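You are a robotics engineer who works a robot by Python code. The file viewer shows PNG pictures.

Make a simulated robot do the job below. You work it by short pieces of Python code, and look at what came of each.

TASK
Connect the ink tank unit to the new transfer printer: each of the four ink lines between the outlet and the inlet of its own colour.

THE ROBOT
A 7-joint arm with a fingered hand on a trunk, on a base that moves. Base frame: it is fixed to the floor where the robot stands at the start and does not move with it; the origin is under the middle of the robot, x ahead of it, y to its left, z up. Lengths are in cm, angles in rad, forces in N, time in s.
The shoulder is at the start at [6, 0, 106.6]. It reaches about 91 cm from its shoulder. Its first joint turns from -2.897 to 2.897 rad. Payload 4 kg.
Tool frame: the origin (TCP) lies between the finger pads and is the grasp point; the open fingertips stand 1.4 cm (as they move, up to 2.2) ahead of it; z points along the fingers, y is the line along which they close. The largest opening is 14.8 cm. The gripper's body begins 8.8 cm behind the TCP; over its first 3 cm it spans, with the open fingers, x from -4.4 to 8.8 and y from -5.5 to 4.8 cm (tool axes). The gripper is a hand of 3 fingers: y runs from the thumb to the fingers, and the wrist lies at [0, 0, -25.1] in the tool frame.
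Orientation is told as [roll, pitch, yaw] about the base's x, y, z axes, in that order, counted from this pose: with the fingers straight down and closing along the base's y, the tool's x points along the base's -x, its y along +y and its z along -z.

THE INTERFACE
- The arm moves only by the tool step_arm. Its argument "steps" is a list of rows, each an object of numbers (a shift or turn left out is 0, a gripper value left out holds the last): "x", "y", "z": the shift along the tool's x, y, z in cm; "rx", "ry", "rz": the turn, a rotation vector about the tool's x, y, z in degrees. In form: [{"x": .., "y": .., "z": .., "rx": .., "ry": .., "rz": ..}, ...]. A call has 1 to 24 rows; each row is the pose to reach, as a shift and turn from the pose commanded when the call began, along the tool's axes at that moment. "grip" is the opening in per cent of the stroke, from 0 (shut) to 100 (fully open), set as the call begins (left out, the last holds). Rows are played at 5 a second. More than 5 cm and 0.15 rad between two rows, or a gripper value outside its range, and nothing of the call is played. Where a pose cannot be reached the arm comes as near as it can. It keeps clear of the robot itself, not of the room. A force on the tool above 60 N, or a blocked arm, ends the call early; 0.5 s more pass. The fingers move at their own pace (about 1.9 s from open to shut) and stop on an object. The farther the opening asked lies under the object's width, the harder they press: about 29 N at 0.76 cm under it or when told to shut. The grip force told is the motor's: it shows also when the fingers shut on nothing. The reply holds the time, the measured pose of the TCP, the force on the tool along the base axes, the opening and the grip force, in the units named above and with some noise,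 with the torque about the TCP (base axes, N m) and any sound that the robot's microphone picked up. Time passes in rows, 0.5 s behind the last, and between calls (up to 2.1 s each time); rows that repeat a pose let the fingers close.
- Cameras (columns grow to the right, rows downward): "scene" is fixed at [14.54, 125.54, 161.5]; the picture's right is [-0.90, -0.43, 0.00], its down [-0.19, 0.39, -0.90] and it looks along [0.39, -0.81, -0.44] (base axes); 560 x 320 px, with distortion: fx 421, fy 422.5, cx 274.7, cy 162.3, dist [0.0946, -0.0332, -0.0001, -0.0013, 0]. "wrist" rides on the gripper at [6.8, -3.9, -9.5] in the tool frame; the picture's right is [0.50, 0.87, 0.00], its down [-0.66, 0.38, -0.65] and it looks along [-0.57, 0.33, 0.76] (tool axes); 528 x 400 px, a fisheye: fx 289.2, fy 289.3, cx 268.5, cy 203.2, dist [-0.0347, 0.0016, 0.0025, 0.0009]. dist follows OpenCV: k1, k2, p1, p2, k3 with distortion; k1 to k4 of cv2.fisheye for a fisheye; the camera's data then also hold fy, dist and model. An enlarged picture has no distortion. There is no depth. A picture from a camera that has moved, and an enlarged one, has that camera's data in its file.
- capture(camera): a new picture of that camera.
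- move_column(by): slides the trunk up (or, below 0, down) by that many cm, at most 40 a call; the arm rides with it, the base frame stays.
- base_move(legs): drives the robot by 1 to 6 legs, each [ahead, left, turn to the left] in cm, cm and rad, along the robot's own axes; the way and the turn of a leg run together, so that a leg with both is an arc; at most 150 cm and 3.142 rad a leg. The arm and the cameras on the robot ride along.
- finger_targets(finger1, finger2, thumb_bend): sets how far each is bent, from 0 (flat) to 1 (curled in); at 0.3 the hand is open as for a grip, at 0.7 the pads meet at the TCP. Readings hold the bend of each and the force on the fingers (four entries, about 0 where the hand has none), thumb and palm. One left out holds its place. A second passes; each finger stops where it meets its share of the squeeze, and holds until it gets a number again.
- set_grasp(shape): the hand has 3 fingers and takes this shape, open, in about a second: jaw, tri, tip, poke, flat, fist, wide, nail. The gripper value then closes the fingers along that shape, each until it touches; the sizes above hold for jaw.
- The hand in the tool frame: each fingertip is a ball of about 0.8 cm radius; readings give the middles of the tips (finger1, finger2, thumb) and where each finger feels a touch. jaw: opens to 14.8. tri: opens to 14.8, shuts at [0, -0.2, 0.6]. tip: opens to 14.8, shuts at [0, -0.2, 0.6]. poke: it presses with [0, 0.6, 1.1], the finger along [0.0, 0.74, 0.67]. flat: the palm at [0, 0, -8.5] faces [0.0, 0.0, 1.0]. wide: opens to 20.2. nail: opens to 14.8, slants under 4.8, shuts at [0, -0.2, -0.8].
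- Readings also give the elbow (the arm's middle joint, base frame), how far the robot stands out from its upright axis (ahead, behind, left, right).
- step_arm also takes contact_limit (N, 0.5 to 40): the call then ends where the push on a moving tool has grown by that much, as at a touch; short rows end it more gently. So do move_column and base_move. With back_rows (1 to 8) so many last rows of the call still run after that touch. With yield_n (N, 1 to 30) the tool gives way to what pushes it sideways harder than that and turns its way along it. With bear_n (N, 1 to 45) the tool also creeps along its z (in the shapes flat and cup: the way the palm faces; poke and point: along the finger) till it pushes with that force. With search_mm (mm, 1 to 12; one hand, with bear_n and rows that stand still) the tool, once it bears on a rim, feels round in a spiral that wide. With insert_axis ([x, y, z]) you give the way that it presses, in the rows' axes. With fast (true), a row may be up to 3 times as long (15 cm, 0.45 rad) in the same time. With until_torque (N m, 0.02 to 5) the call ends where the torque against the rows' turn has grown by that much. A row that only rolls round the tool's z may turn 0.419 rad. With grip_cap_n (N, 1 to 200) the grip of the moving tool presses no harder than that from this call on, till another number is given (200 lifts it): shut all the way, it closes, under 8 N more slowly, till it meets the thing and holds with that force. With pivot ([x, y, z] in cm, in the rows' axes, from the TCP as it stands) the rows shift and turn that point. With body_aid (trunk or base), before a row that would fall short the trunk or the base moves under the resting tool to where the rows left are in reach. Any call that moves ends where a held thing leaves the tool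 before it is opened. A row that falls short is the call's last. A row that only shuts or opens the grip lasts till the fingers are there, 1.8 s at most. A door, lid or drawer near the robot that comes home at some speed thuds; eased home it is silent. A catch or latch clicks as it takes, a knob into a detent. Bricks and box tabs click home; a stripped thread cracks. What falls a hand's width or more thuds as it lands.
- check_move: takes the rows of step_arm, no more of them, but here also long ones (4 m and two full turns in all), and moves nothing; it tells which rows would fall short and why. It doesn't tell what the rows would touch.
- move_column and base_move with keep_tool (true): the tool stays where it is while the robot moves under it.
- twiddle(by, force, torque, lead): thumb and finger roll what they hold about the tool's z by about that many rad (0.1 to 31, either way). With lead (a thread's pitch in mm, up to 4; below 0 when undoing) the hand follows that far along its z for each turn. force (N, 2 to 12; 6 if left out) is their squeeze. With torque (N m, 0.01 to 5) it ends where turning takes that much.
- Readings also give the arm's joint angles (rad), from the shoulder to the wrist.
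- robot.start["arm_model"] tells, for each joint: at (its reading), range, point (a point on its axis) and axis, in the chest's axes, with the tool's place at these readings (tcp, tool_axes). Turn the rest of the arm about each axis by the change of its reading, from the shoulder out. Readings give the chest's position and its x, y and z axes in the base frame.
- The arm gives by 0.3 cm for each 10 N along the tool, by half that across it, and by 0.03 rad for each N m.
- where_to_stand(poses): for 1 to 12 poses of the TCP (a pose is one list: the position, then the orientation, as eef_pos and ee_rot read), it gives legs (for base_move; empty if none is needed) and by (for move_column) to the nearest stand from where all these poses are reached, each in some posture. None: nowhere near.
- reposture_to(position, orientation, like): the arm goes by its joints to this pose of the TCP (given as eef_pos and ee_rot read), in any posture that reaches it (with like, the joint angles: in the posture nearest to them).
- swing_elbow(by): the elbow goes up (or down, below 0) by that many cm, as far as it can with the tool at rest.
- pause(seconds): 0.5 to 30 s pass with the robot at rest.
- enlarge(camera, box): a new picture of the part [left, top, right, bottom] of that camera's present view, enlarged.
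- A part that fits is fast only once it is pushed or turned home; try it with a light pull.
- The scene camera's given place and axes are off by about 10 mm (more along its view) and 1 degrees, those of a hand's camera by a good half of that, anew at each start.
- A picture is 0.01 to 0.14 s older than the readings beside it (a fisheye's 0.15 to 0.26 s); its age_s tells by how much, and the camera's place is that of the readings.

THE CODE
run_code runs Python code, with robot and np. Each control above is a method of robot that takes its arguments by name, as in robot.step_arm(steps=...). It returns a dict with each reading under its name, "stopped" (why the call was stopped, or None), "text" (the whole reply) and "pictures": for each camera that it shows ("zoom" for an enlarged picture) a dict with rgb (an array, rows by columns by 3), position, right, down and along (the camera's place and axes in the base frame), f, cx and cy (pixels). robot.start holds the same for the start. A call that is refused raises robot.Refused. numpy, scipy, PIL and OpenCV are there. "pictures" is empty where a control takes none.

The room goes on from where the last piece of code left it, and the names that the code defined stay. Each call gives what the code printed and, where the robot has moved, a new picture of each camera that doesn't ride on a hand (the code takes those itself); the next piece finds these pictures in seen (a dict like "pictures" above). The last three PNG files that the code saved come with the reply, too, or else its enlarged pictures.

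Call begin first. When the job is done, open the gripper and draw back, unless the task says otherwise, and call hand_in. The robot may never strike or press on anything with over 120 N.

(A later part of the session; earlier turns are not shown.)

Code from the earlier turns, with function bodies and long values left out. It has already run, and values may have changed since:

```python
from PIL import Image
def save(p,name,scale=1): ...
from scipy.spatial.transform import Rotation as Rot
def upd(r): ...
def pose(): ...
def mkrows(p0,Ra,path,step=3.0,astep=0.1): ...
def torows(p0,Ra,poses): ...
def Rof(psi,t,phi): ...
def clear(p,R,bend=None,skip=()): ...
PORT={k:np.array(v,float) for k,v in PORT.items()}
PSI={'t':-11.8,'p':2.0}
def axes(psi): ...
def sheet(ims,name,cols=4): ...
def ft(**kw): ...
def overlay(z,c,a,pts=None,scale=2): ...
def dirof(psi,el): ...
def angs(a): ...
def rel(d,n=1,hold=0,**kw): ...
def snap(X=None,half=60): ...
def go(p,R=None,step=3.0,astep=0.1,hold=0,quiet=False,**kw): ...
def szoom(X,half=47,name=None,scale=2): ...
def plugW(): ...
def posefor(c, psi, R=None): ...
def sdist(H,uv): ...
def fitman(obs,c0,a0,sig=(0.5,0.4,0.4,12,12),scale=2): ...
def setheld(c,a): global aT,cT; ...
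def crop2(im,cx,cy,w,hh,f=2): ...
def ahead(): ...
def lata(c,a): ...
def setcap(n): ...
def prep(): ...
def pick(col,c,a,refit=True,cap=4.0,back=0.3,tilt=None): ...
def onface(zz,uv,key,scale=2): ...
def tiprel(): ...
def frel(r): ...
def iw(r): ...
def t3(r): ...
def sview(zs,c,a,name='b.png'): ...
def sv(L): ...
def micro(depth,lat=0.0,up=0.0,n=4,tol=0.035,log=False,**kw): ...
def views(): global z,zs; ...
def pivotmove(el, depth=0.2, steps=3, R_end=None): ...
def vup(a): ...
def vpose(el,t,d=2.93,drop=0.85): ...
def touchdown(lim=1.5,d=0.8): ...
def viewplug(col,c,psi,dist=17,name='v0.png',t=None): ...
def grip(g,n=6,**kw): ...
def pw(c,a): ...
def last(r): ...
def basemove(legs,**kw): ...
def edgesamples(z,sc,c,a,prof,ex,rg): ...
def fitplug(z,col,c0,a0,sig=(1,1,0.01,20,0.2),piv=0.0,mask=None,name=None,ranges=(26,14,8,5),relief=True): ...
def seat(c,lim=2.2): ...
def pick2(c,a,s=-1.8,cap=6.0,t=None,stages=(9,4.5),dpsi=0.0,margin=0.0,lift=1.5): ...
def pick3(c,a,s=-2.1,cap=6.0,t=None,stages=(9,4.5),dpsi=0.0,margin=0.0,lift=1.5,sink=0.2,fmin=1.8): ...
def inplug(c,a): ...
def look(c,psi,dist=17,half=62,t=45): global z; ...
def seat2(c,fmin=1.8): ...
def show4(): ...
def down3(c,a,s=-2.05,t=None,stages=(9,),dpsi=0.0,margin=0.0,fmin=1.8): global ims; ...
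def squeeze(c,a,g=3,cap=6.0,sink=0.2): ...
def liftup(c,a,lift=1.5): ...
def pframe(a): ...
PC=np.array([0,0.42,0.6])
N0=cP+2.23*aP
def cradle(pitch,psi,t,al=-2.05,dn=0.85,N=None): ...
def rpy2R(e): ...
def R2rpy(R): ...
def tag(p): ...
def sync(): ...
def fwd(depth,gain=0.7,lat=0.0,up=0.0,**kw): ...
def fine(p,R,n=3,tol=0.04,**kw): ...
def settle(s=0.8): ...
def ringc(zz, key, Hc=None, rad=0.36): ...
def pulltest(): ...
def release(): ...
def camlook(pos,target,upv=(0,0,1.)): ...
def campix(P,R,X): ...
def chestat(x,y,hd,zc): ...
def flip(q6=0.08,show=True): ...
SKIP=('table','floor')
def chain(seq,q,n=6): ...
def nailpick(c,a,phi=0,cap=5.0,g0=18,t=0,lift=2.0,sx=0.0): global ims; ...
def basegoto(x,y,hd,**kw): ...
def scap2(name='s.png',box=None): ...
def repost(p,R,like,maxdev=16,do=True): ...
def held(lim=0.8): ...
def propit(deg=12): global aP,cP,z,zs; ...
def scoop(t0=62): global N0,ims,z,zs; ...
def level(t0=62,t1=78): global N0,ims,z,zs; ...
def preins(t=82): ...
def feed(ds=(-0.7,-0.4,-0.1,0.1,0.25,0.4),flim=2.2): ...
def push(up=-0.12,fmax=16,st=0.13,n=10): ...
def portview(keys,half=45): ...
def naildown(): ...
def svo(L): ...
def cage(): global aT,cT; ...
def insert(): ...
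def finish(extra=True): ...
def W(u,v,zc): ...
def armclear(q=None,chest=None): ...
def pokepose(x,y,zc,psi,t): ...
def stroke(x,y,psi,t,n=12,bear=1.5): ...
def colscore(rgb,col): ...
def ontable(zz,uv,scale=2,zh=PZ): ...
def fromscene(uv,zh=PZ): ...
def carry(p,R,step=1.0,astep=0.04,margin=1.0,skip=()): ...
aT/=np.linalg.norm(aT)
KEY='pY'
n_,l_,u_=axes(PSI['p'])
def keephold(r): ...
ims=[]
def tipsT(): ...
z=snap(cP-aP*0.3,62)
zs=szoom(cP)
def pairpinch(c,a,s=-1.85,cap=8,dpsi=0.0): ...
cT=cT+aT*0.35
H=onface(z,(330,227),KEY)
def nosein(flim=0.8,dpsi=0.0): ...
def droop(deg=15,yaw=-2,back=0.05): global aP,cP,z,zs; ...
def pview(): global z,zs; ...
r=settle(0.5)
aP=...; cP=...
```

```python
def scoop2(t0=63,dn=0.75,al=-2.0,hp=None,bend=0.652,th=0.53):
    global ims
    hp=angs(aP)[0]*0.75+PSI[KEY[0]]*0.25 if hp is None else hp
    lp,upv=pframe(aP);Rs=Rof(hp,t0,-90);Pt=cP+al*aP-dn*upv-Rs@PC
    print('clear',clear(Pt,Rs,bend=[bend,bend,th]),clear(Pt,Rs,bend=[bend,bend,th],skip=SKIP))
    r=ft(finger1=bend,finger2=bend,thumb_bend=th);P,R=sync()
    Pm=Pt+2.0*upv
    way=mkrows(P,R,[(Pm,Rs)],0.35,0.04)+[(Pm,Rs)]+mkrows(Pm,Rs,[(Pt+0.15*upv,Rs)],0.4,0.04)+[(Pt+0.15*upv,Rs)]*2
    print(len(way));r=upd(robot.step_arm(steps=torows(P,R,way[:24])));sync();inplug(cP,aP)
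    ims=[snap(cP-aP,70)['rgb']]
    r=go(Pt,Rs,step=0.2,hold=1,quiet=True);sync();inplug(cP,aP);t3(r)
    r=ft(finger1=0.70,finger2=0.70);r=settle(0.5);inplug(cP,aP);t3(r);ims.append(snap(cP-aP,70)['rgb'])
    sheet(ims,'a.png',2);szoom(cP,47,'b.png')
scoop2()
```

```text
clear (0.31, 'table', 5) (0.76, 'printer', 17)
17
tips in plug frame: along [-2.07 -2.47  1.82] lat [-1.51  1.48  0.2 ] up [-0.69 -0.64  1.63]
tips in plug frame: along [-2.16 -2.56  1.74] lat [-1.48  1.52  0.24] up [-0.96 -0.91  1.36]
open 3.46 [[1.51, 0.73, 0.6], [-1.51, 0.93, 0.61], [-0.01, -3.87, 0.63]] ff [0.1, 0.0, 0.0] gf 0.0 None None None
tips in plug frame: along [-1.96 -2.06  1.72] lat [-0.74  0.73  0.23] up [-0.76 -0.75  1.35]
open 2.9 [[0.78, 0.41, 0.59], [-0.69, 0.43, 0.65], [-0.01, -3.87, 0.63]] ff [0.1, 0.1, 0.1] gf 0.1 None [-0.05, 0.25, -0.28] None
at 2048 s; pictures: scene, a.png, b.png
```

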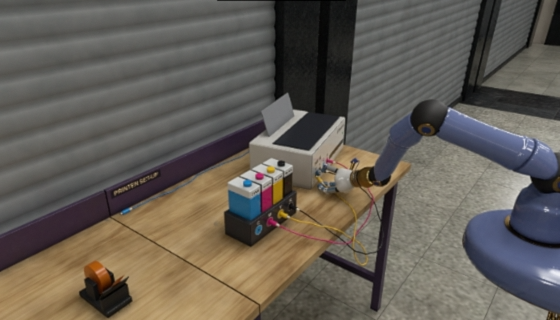

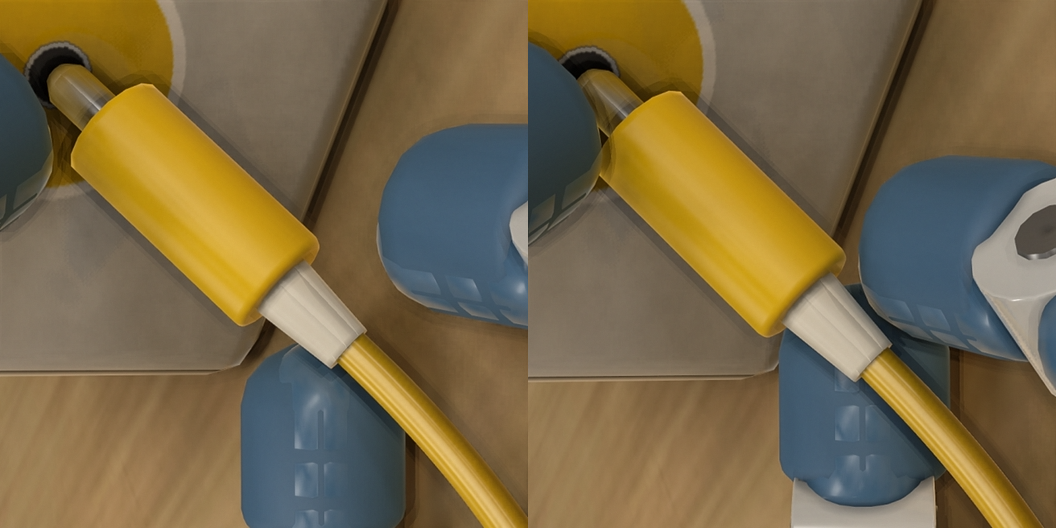

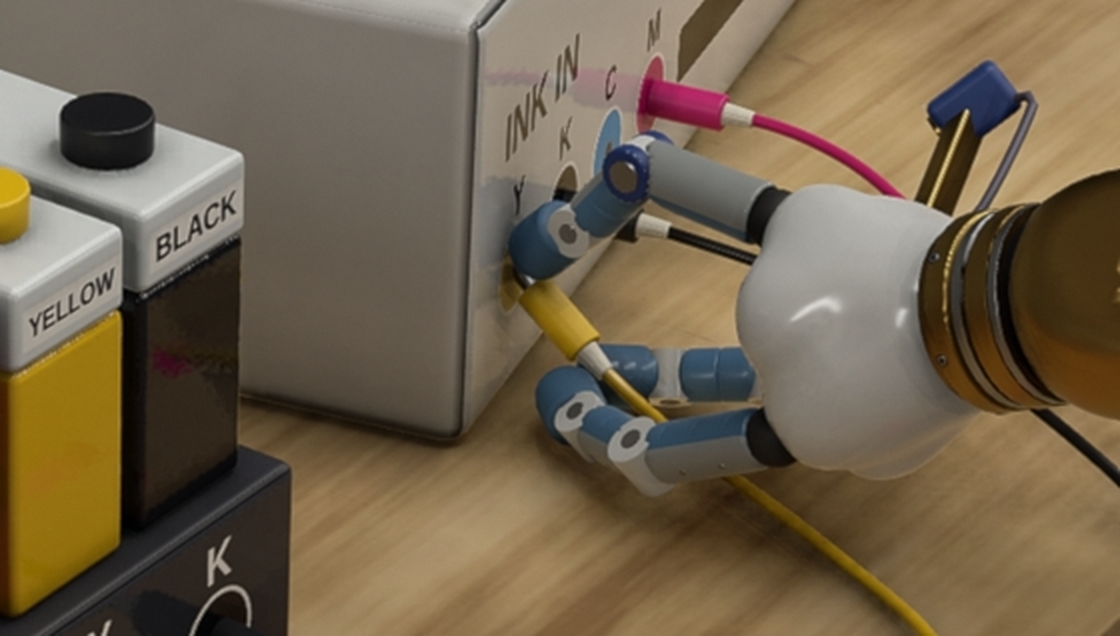

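```python
def level2(t1=78,dn0=0.76,al=-2.0,depth=0.1):
    global N0,zs,z
    nn=axes(PSI[KEY[0]])[0];Na=cP+2.23*aP;Nb=H+nn*depth;psi0,p0=angs(aP);P,R=sync();hp,hpitch=angs(R[:,2]);t0=90+hpitch;ps=PSI[KEY[0]];way=[]
    for s in np.linspace(0,1,15)[1:]:
        a_=dirof(psi0+(ps-psi0)*s,p0*(1-s)+4*s);l,u=pframe(a_);X=Na+(Nb-Na)*min(1,1.5*s)+a_*(al-2.23)-(dn0+(0.85-dn0)*s)*u
        Rs=Rof(hp+(ps-hp)*s,t0+(t1-t0)*s,-90);way.append((X-Rs@PC,Rs))
    print(min(clear(*w) for w in way))
    r=upd(robot.step_arm(steps=torows(P,R,way+[way[-1]]*2),contact_limit=3.0));print(r['stopped']);r=settle(0.5);t3(r)
    N0=Nb;c=N0-2.23*nn;z=snap(c-nn,70);ims.append(z['rgb']);save(z,'v0.png',2);zs=szoom(c);sview(zs,c,nn)
level2()
```

```text
(0.49, 'table', 8)
None
open 2.89 [[0.78, 0.41, 0.59], [-0.69, 0.43, 0.65], [-0.01, -3.87, 0.63]] ff [0.0, 0.0, 0.0] gf 0.1 None [-0.25, 0.35, -0.07] None
at 2052 s; pictures: scene, v0.png, b.png
```

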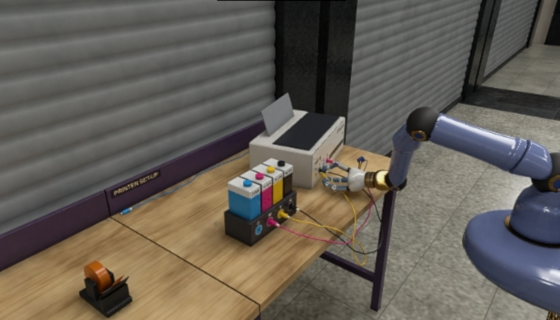

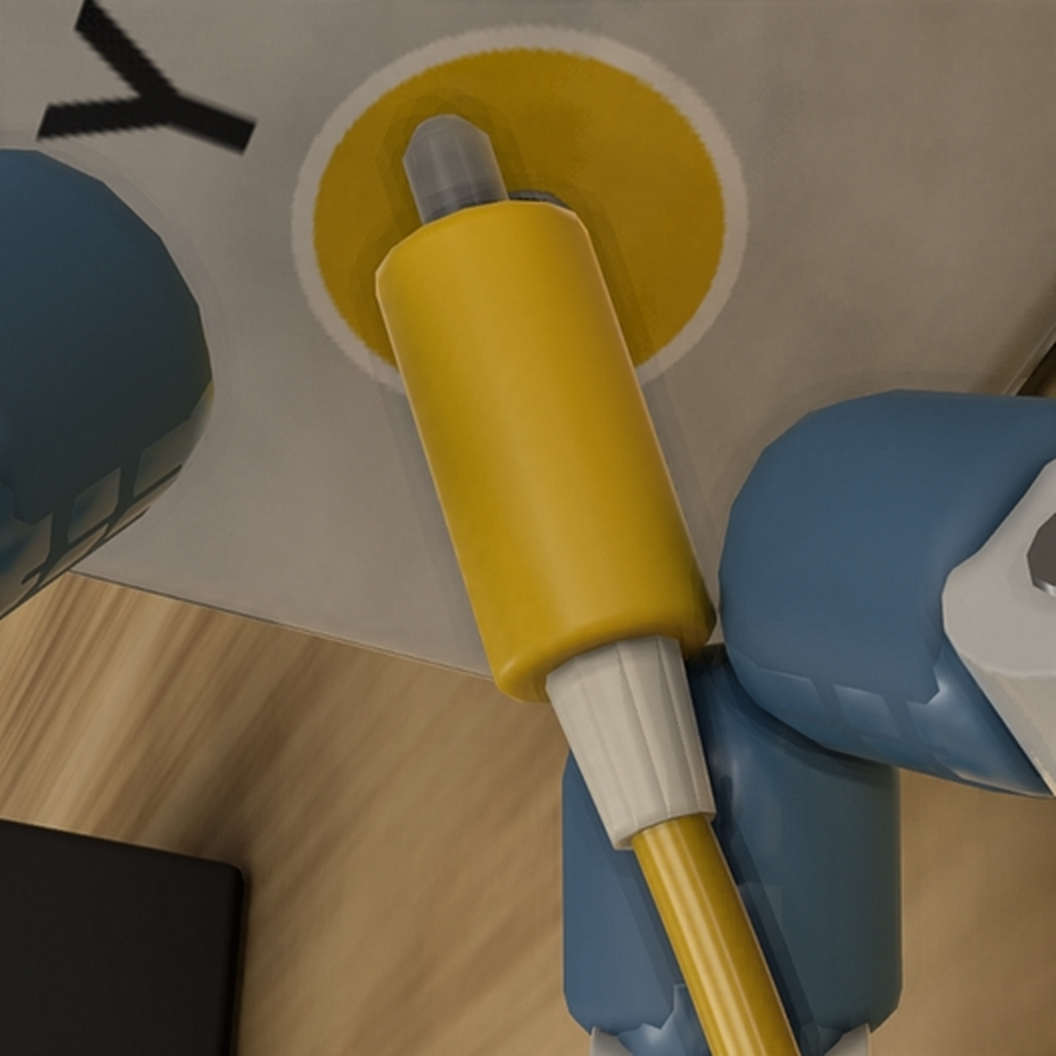

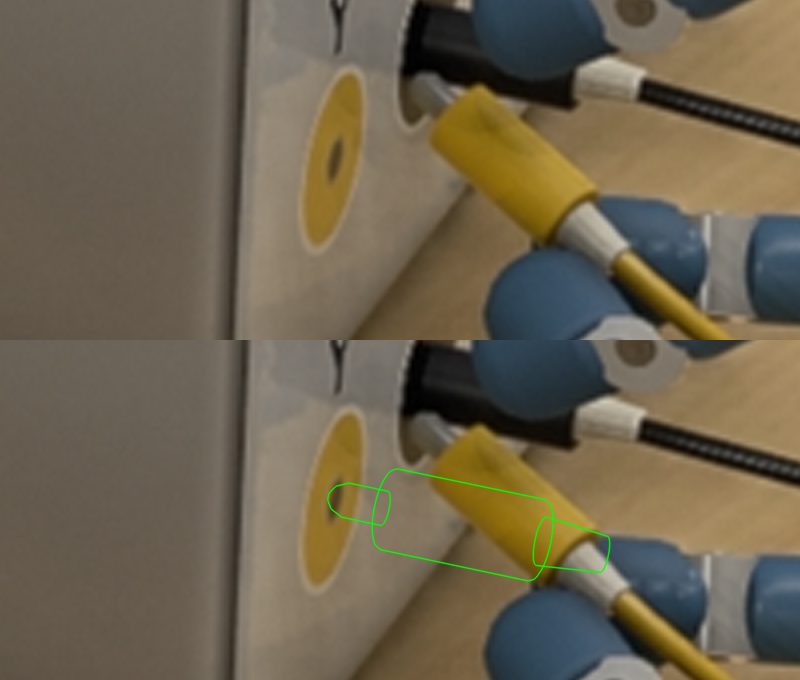

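```python
a0=dirof(-5,27);P,R=pose();c0=P+R@PC+np.array([0,0,1.15])+a0*1.7
c,a=fitman([(z,'B',[(375,278),(400,243),(510,201),(570,208),(592,240),(650,420),(714,610),(385,330),(440,510),(497,688),(530,701)],1.0),
 (z,'P',[(403,160),(420,122),(445,114),(485,130),(506,195),(420,220)],1.0),
 (z,'R',[(548,690),(610,840),(716,812),(683,650)],1.0),
 (zs,'B',svo([(482,85),(540,137),(597,190),(430,138),(490,192),(545,241)]),0.7)],c0,a0,sig=(0.7,0.7,0.7,15,15))
inplug(c,a);print('tool',(c-P)@R,a@R)
Image.fromarray(overlay(z,c,a)).save('v0.png');sview(zs,c,a)
```

```text
fit [60.47 -8.35 86.91] [-19.87  22.23] dx [-0.5   0.22 -0.02 13.77 -4.07] rms 1.2 sd [0.02 0.02 0.02 0.63 0.52]
tips in plug frame: along [-1.39 -1.85  0.71] lat [-0.79  0.6   0.29] up [-1.23 -1.08  2.43]
tool [ 0.35 -1.44  1.28] [ 0.34 -0.55  0.77]
at 2052 s; pictures: v0.png, b.png
```

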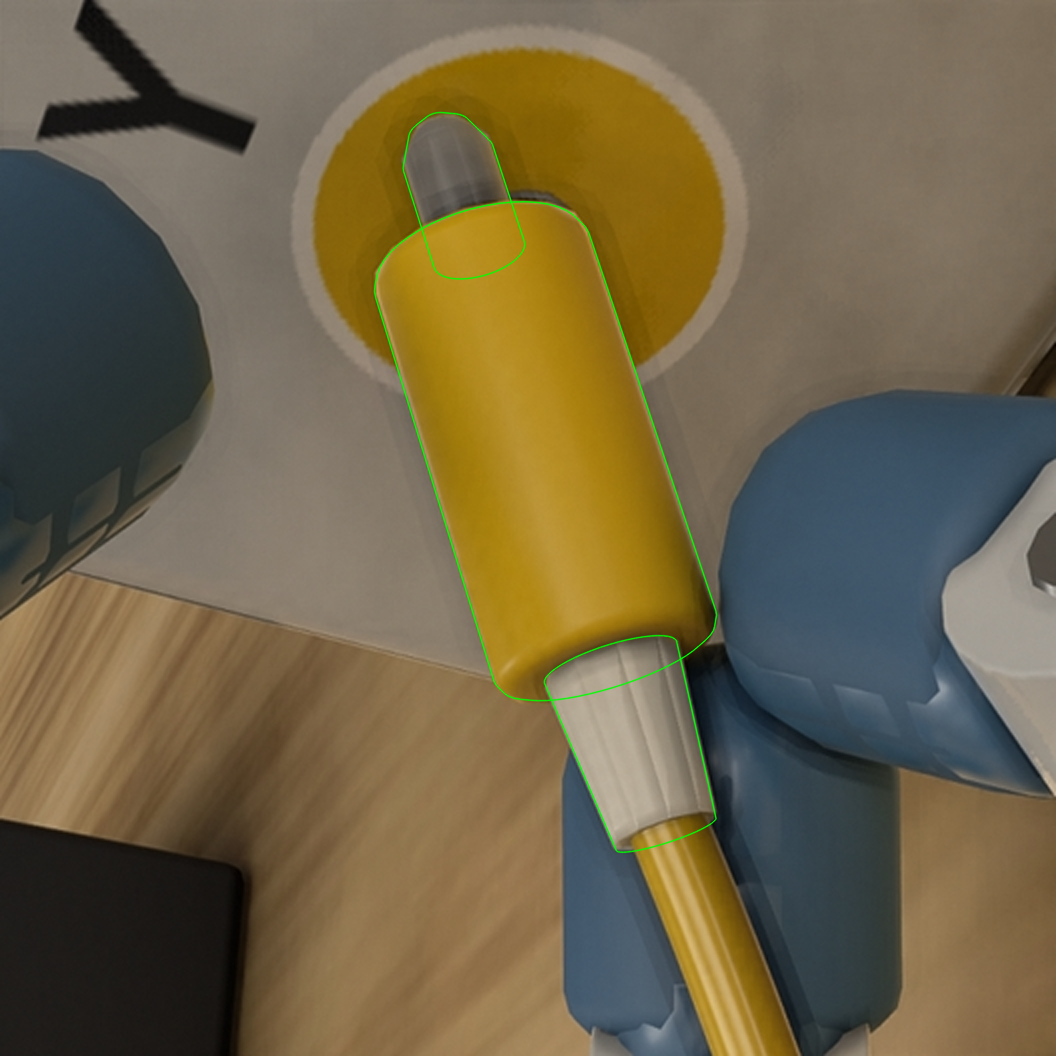

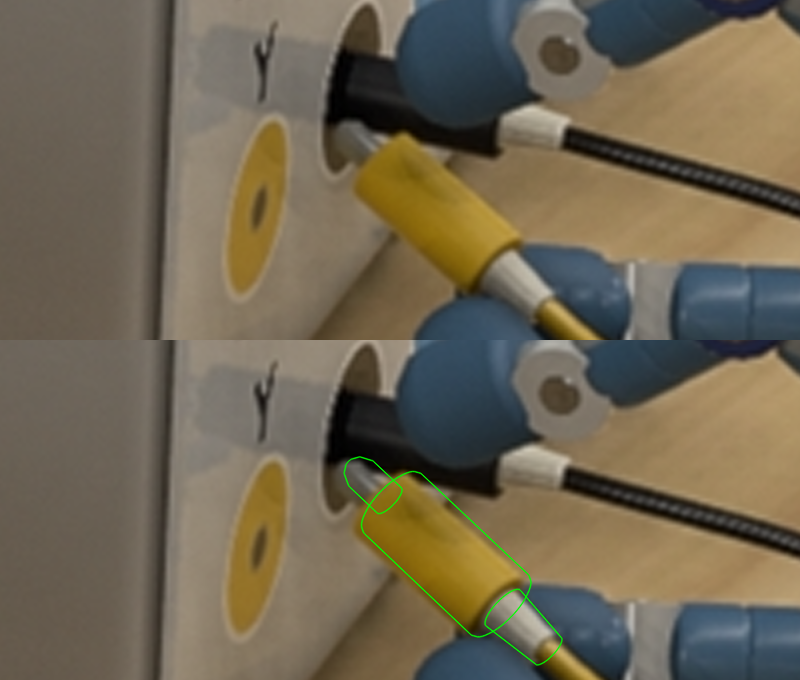

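```python
P,R=sync();X=P+R@PC;Rs=Rof(-14,80,-90);Pt=X+np.array([-0.3,0,0])-Rs@PC;print(clear(Pt,Rs))
way=[]
for s in np.linspace(0,1,9)[1:]:
    Q=Rof(1.7+(-14-1.7)*s,78+2*s,-90);way.append((X+np.array([-0.3,0,0])*s-Q@PC,Q))
r=upd(robot.step_arm(steps=torows(P,R,way+[way[-1]]*2)));r=settle(0.5)
ims=[snap(c-a,70)['rgb']]
r=ft(thumb_bend=0.60);r=settle(0.5);t3(r);z=snap(c-a,70);ims.append(z['rgb']);sheet(ims,'a.png',2);save(z,'v0.png',2);zs=szoom(c);sview(zs,c,a)
```

```text
(0.51, 'table', 0)
open 1.7 [[0.78, 0.41, 0.59], [-0.69, 0.43, 0.65], [0.0, -2.63, 0.6]] ff [0.0, 0.0, 0.0] gf 0.1 None [-0.05, 0.04, -0.15] None
at 2056 s; pictures: scene, a.png, v0.png, b.png
```

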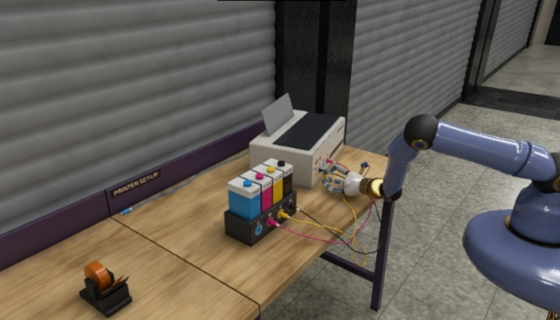

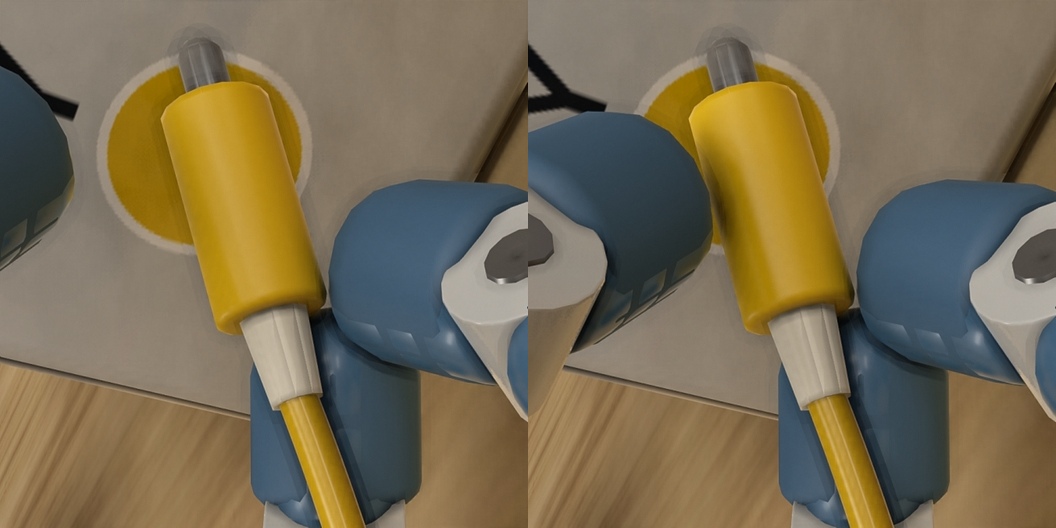

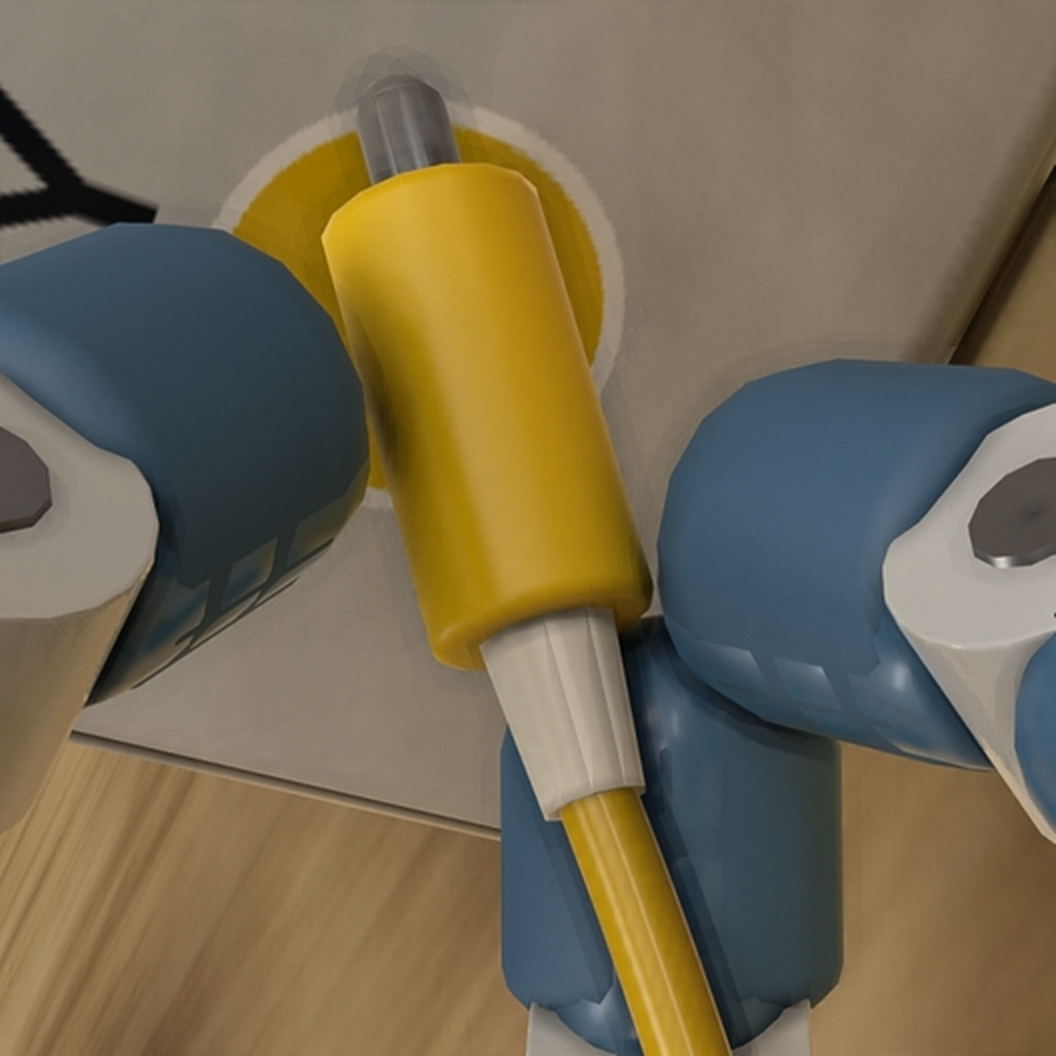

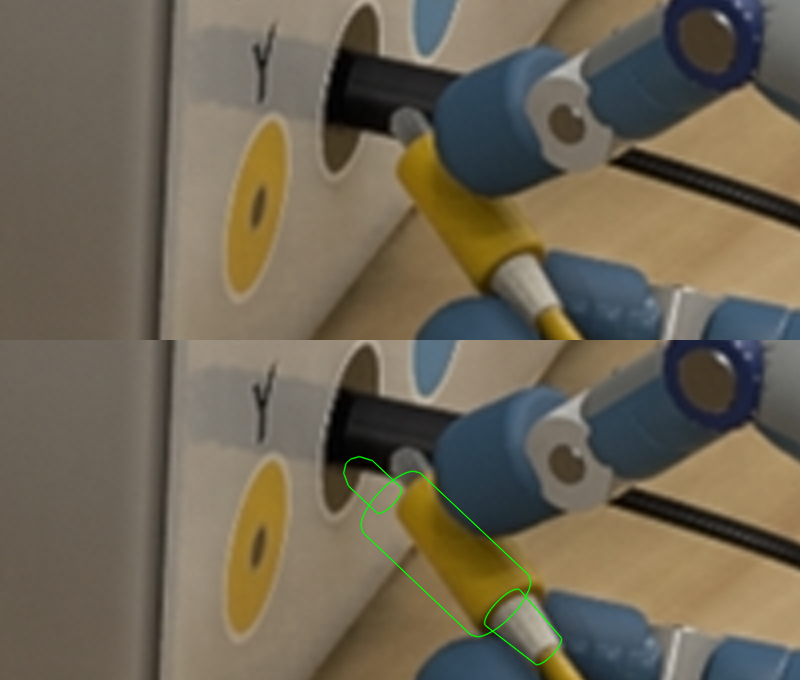

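```python
ims=[];setcap(6)
for tb in (0.625,0.645,0.662):
    r=ft(thumb_bend=tb);r=settle(0.5);t3(r);z=snap(c-a,70);ims.append(z['rgb'])
    if r['finger forces'][4]>1.5:break
sheet(ims,'a.png',3);save(z,'v0.png',2);zs=szoom(c);sview(zs,c,a)
```

```text
open 1.37 [[0.78, 0.41, 0.59], [-0.68, 0.31, 0.71], [-0.04, -2.4, 0.58]] ff [0.0, 0.0, 0.3] gf 0.5 None [0.18, -0.13, 0.05] None
open 0.86 [[0.69, 0.33, 0.61], [-0.79, 0.41, 0.63], [0.02, -1.86, 0.63]] ff [2.2, 1.6, 2.1] gf 3.0 [[0.25, -0.11, 0.7], [-0.38, -0.09, 0.71], [0.09, -1.3, 0.71]] [-0.03, 0.07, 0.0] None
at 2059 s; pictures: scene, a.png, v0.png, b.png
```

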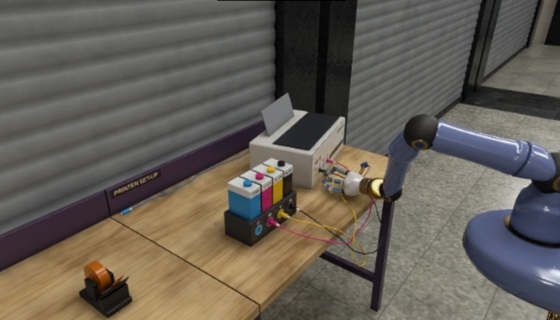

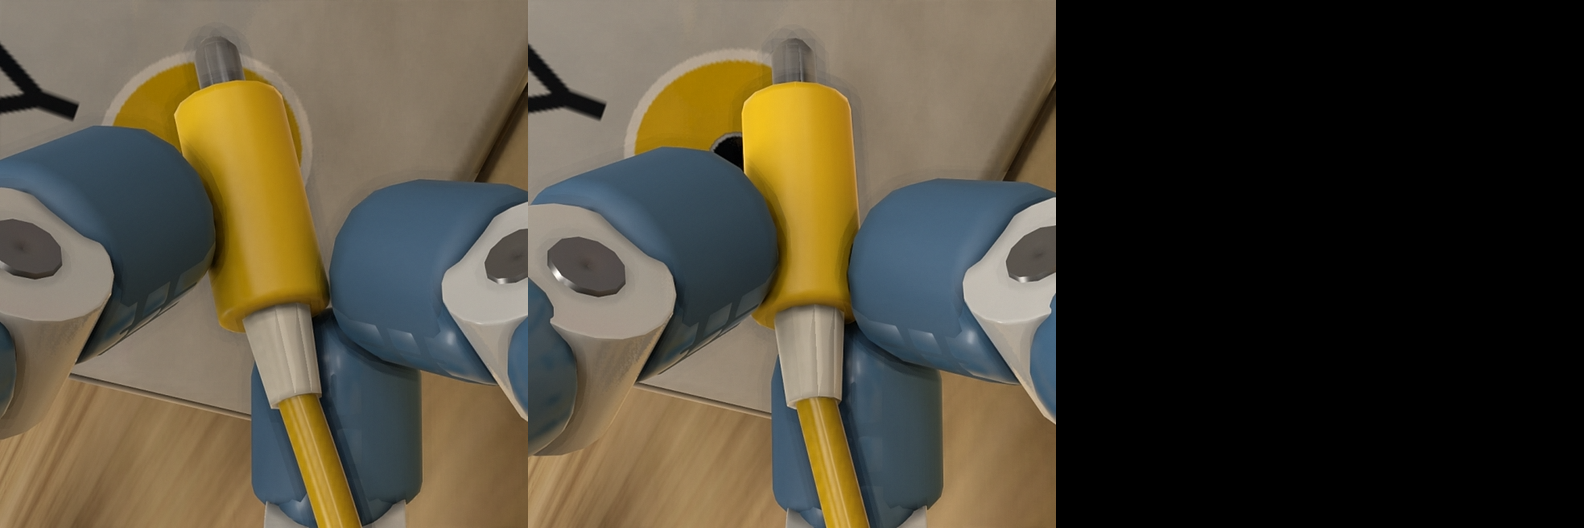

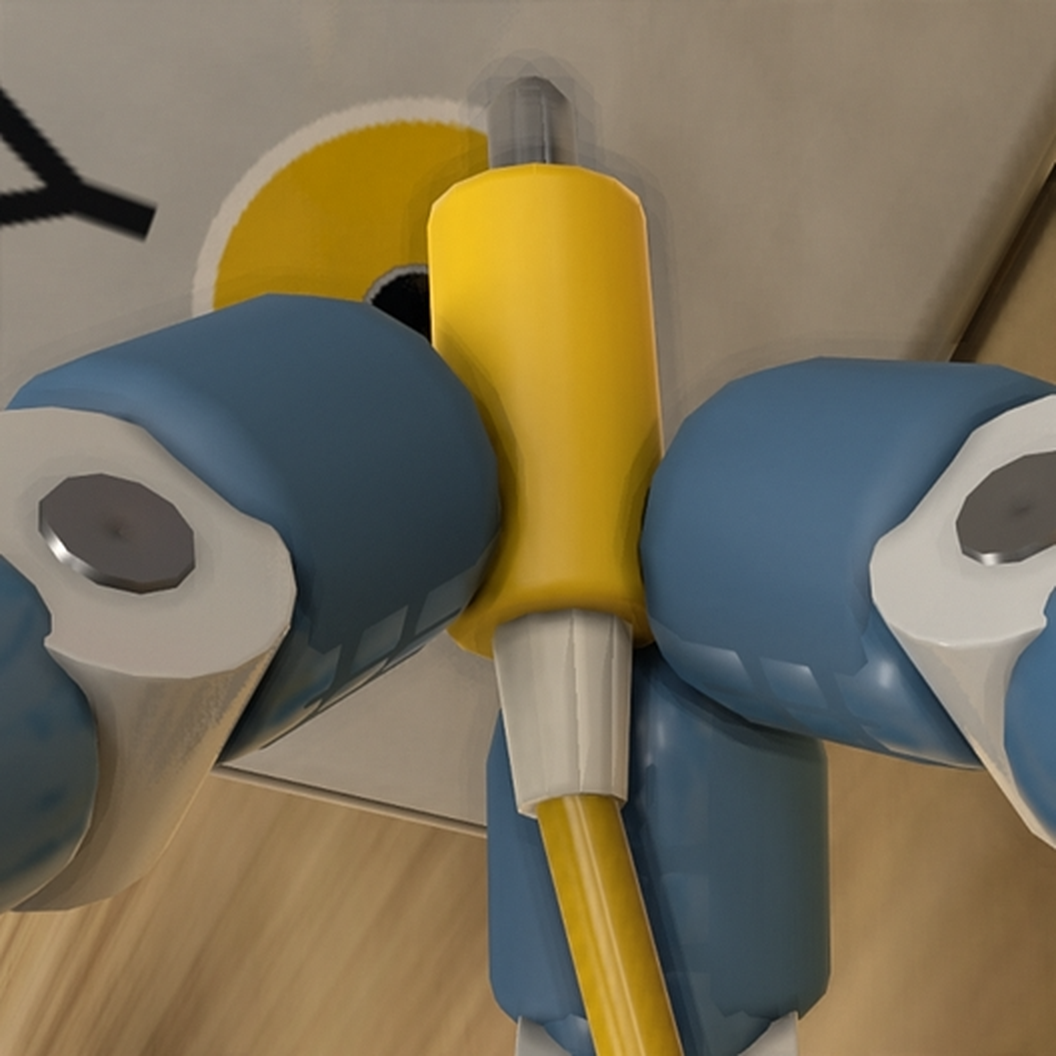

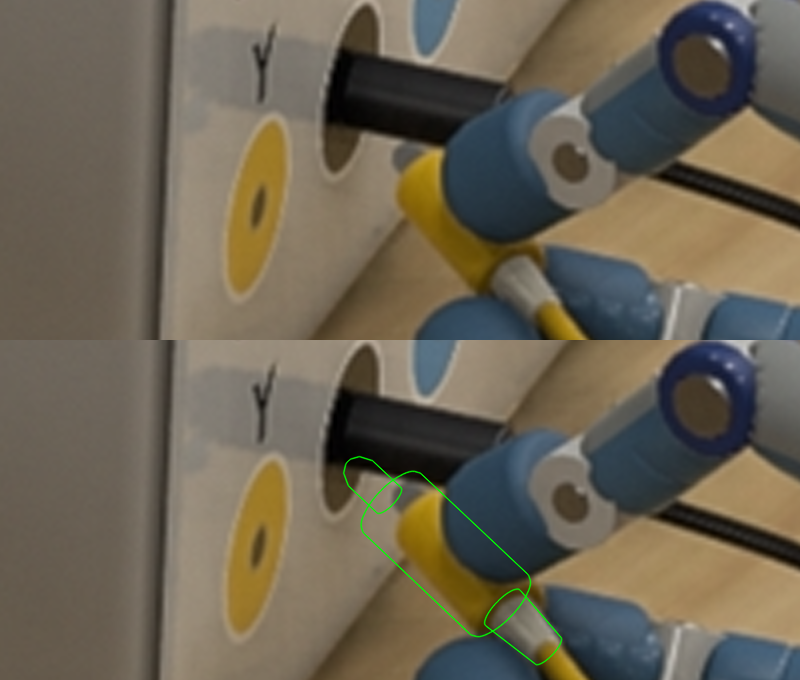

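```python
P,R=pose();a0=R@np.array([0.4,-0.2,0.89]);a0/=np.linalg.norm(a0);c0=P+R@np.array([0,-0.7,0.65])+1.4*a0
c,a=fitman([(z,'B',[(428,225),(432,205),(455,183),(530,165),(580,167),(620,182),(643,208),(654,330),(663,450),(430,320)],1.0),
 (z,'P',[(487,130),(500,90),(535,76),(568,105),(577,160)],1.5),
 (z,'R',[(493,640),(520,808),(628,800),(633,640)],1.0),
 (zs,'B',svo([(397,192),(412,163),(440,152),(405,208),(440,243),(485,287),(545,258)]),0.7)],c0,a0,sig=(0.7,0.7,0.7,15,15))
inplug(c,a);setheld(c,a)
P,R=pose();Rs=Rof(7,80,-90);N=H-n_*1.0;Pt=N-Rs@(cT+2.23*aT);print(angs(Rs@aT),clear(Pt,Rs))
r=rel(-n_*0.8,n=3)
r=go(Pt,Rs,step=0.3,astep=0.03,hold=3,quiet=True,contact_limit=3.0);t3(settle(0.6));views()
```

```text
fit [60.05 -8.63 86.71] [-38.58   9.5 ] dx [-0.39  0.08  0.18  1.26  7.45] rms 1.0 sd [0.02 0.03 0.01 0.89 0.53]
tips in plug frame: along [-1.11 -1.73 -0.66] lat [-0.66  0.68  0.12] up [-1.06 -1.04  1.05]
in hand [ 0.48 -1.08  1.48] [ 0.42 -0.32  0.85]
[-18.     9.88] (0.2, 'table', 0)
open 0.85 [[0.69, 0.33, 0.61], [-0.79, 0.41, 0.63], [0.02, -1.86, 0.63]] ff [2.0, 1.4, 2.2] gf 2.6 [[0.26, -0.11, 0.63], [-0.38, -0.17, 0.65], [0.1, -1.31, 0.69]] [-0.2, -0.02, 0.44] None
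at 2064 s; pictures: scene, v0.png, b.png
```

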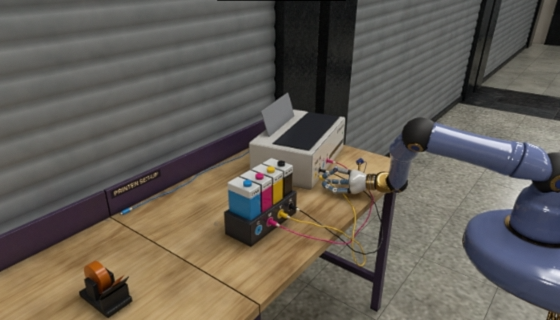

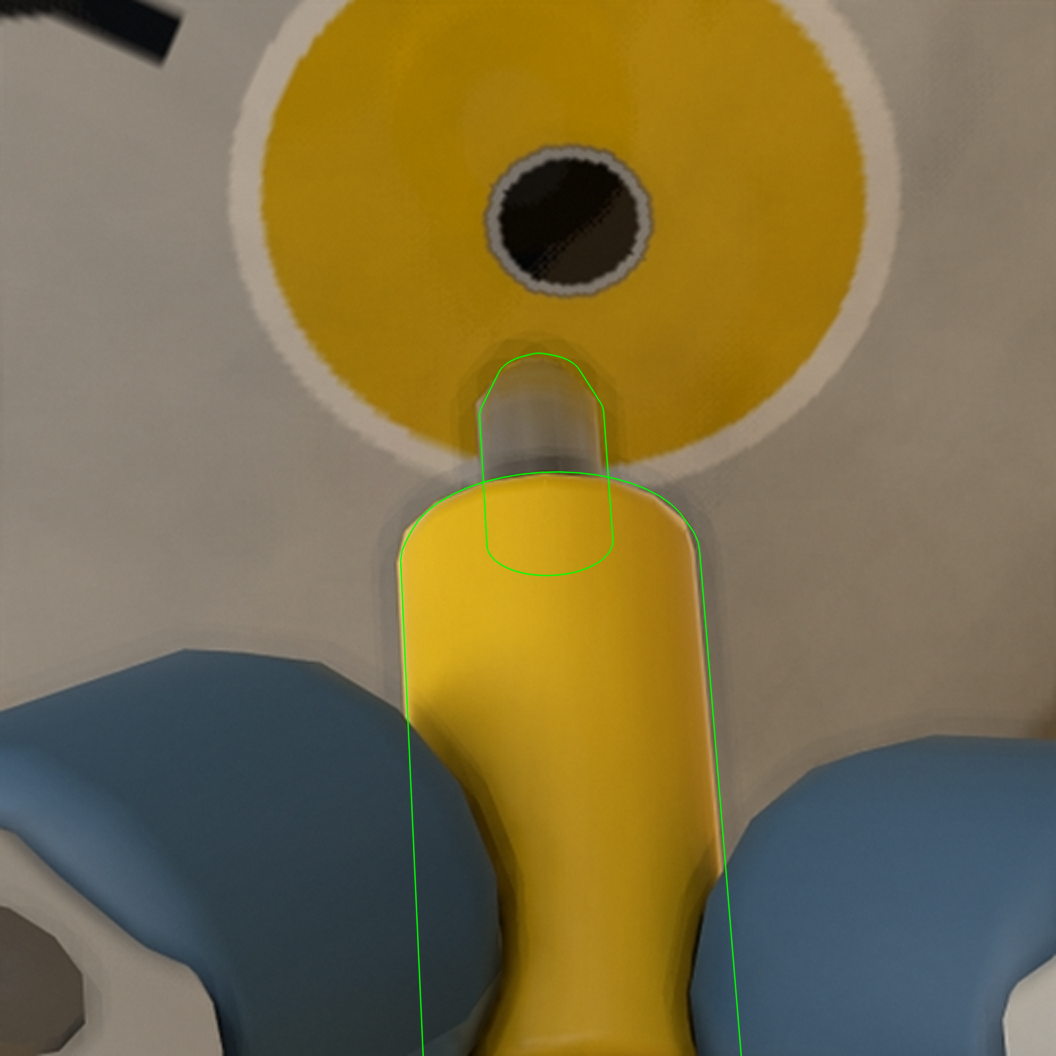

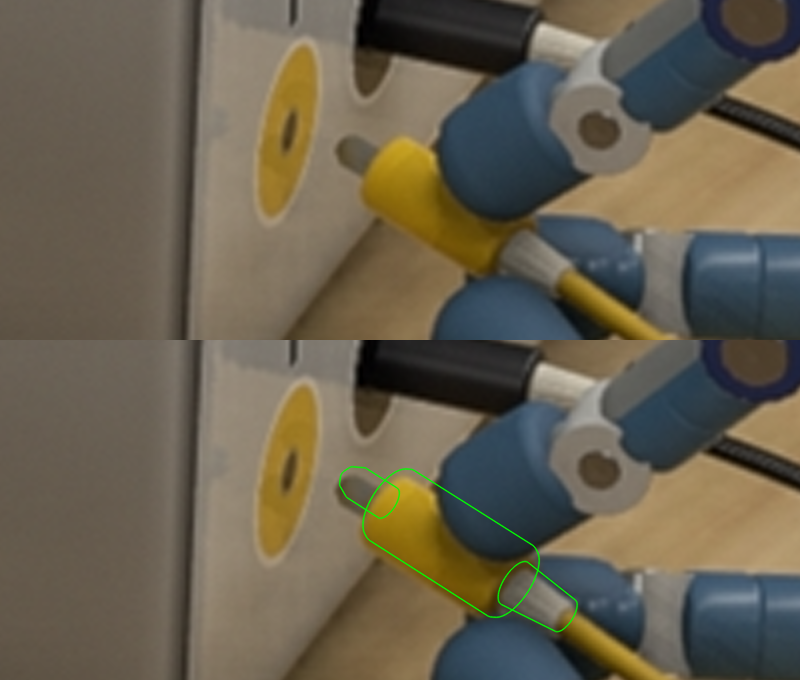

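```python
H=onface(z,(569,221),KEY);print(H,H-PORT[KEY])
for d in (-0.6,-0.3,-0.05,0.12,0.2,0.28):
    r=fwd(d,gain=0.7 if d<0.0 else 0.35)
    if frel(r)[0]<-1.3:break
settle(0.5);views()
```

```text
[63.4  -7.82 86.72] [ 0.   -0.04  0.1 ]
tip [-0.77 -0.07  0.02] F [0.07 0.24 0.  ] ff [2.0, 1.5, 2.0] [[0.69, 0.33, 0.61], [0.02, -1.86, 0.63]] None []
tip [-0.25 -0.05 -0.06] F [-0.21 -0.01  0.07] ff [2.0, 1.5, 2.1] [[0.69, 0.33, 0.61], [0.02, -1.86, 0.63]] None []
tip [ 0.04 -0.04  0.12] F [-0.75  0.44 -0.07] ff [2.2, 2.0, 1.9] [[0.69, 0.33, 0.61], [0.02, -1.86, 0.63]] None []
tip [ 0.   -0.06  0.09] F [-1.84  0.54  0.15] ff [2.3, 2.3, 2.1] [[0.69, 0.33, 0.61], [-0.07, -1.93, 0.44]] None []
at 2070 s; pictures: scene, v0.png, b.png
```

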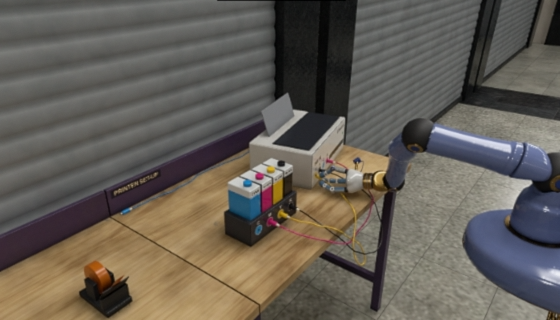

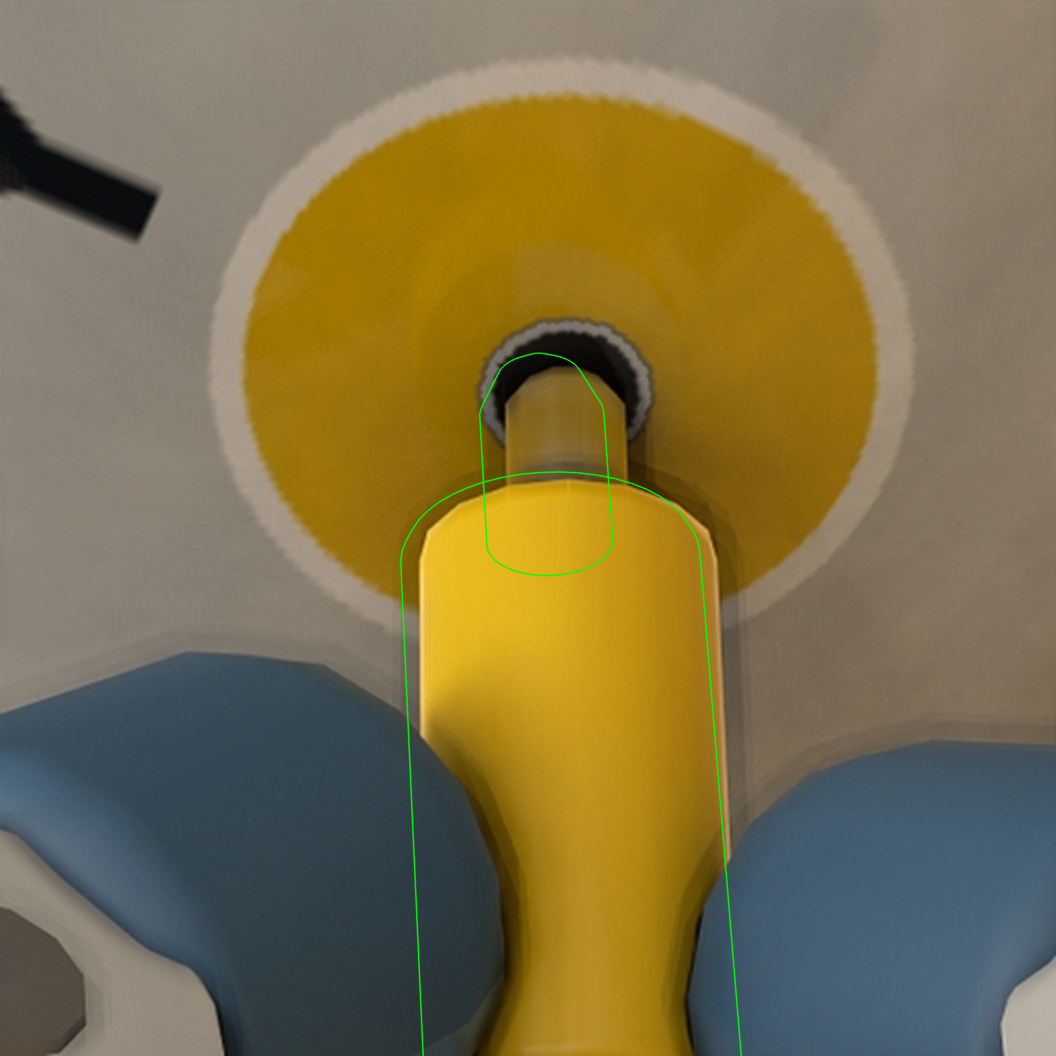

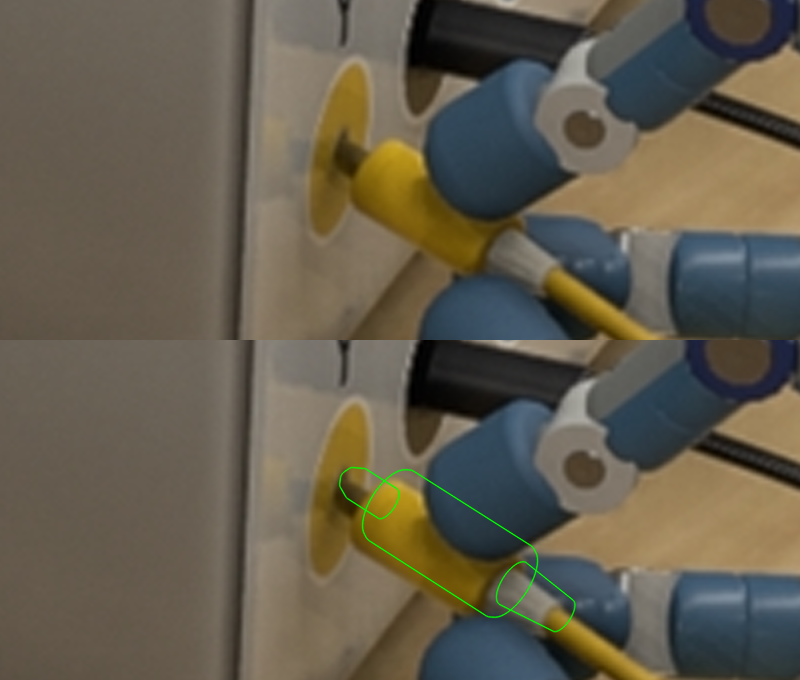

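```python
def swing(psi1,p1,hp1,t1,adv=0.15,s=-1.15,n=14):
    global cT,aT
    P,R=sync();c,a=plugW();N=c+2.23*a;GT=cT+s*aT;L=2.23-s;psi0,p0=angs(a);hp,hq=angs(R[:,2]);t0=90+hq;nn=axes(PSI[KEY[0]])[0];way=[]
    for u in np.linspace(0,1,n+1)[1:]:
        a_=dirof(psi0+(psi1-psi0)*u,p0+(p1-p0)*u);Rs=Rof(hp+(hp1-hp)*u,t0+(t1-t0)*u,-90);way.append((N+nn*adv*u-L*a_-Rs@GT,Rs))
    print(min(clear(*w) for w in way))
    r=upd(robot.step_arm(steps=torows(P,R,way+[way[-1]]*2)));r=settle(0.5);t3(r)
    P,R=pose();aT=R.T@a_;cT=GT-s*aT;views()
swing(PSI['p'],-2,2.5,80)
```

```text
(0.44, 'table', 0)
open 1.06 [[0.66, 0.51, 0.57], [-0.65, 0.51, 0.57], [-0.08, -1.93, 0.53]] ff [1.3, 1.5, 1.1] gf 1.8 [[0.25, -0.03, 0.51], [-0.25, 0.01, 0.62], [0.04, -1.31, 0.76]] [-1.06, 0.45, -0.57] None
at 2074 s; pictures: scene, v0.png, b.png
```

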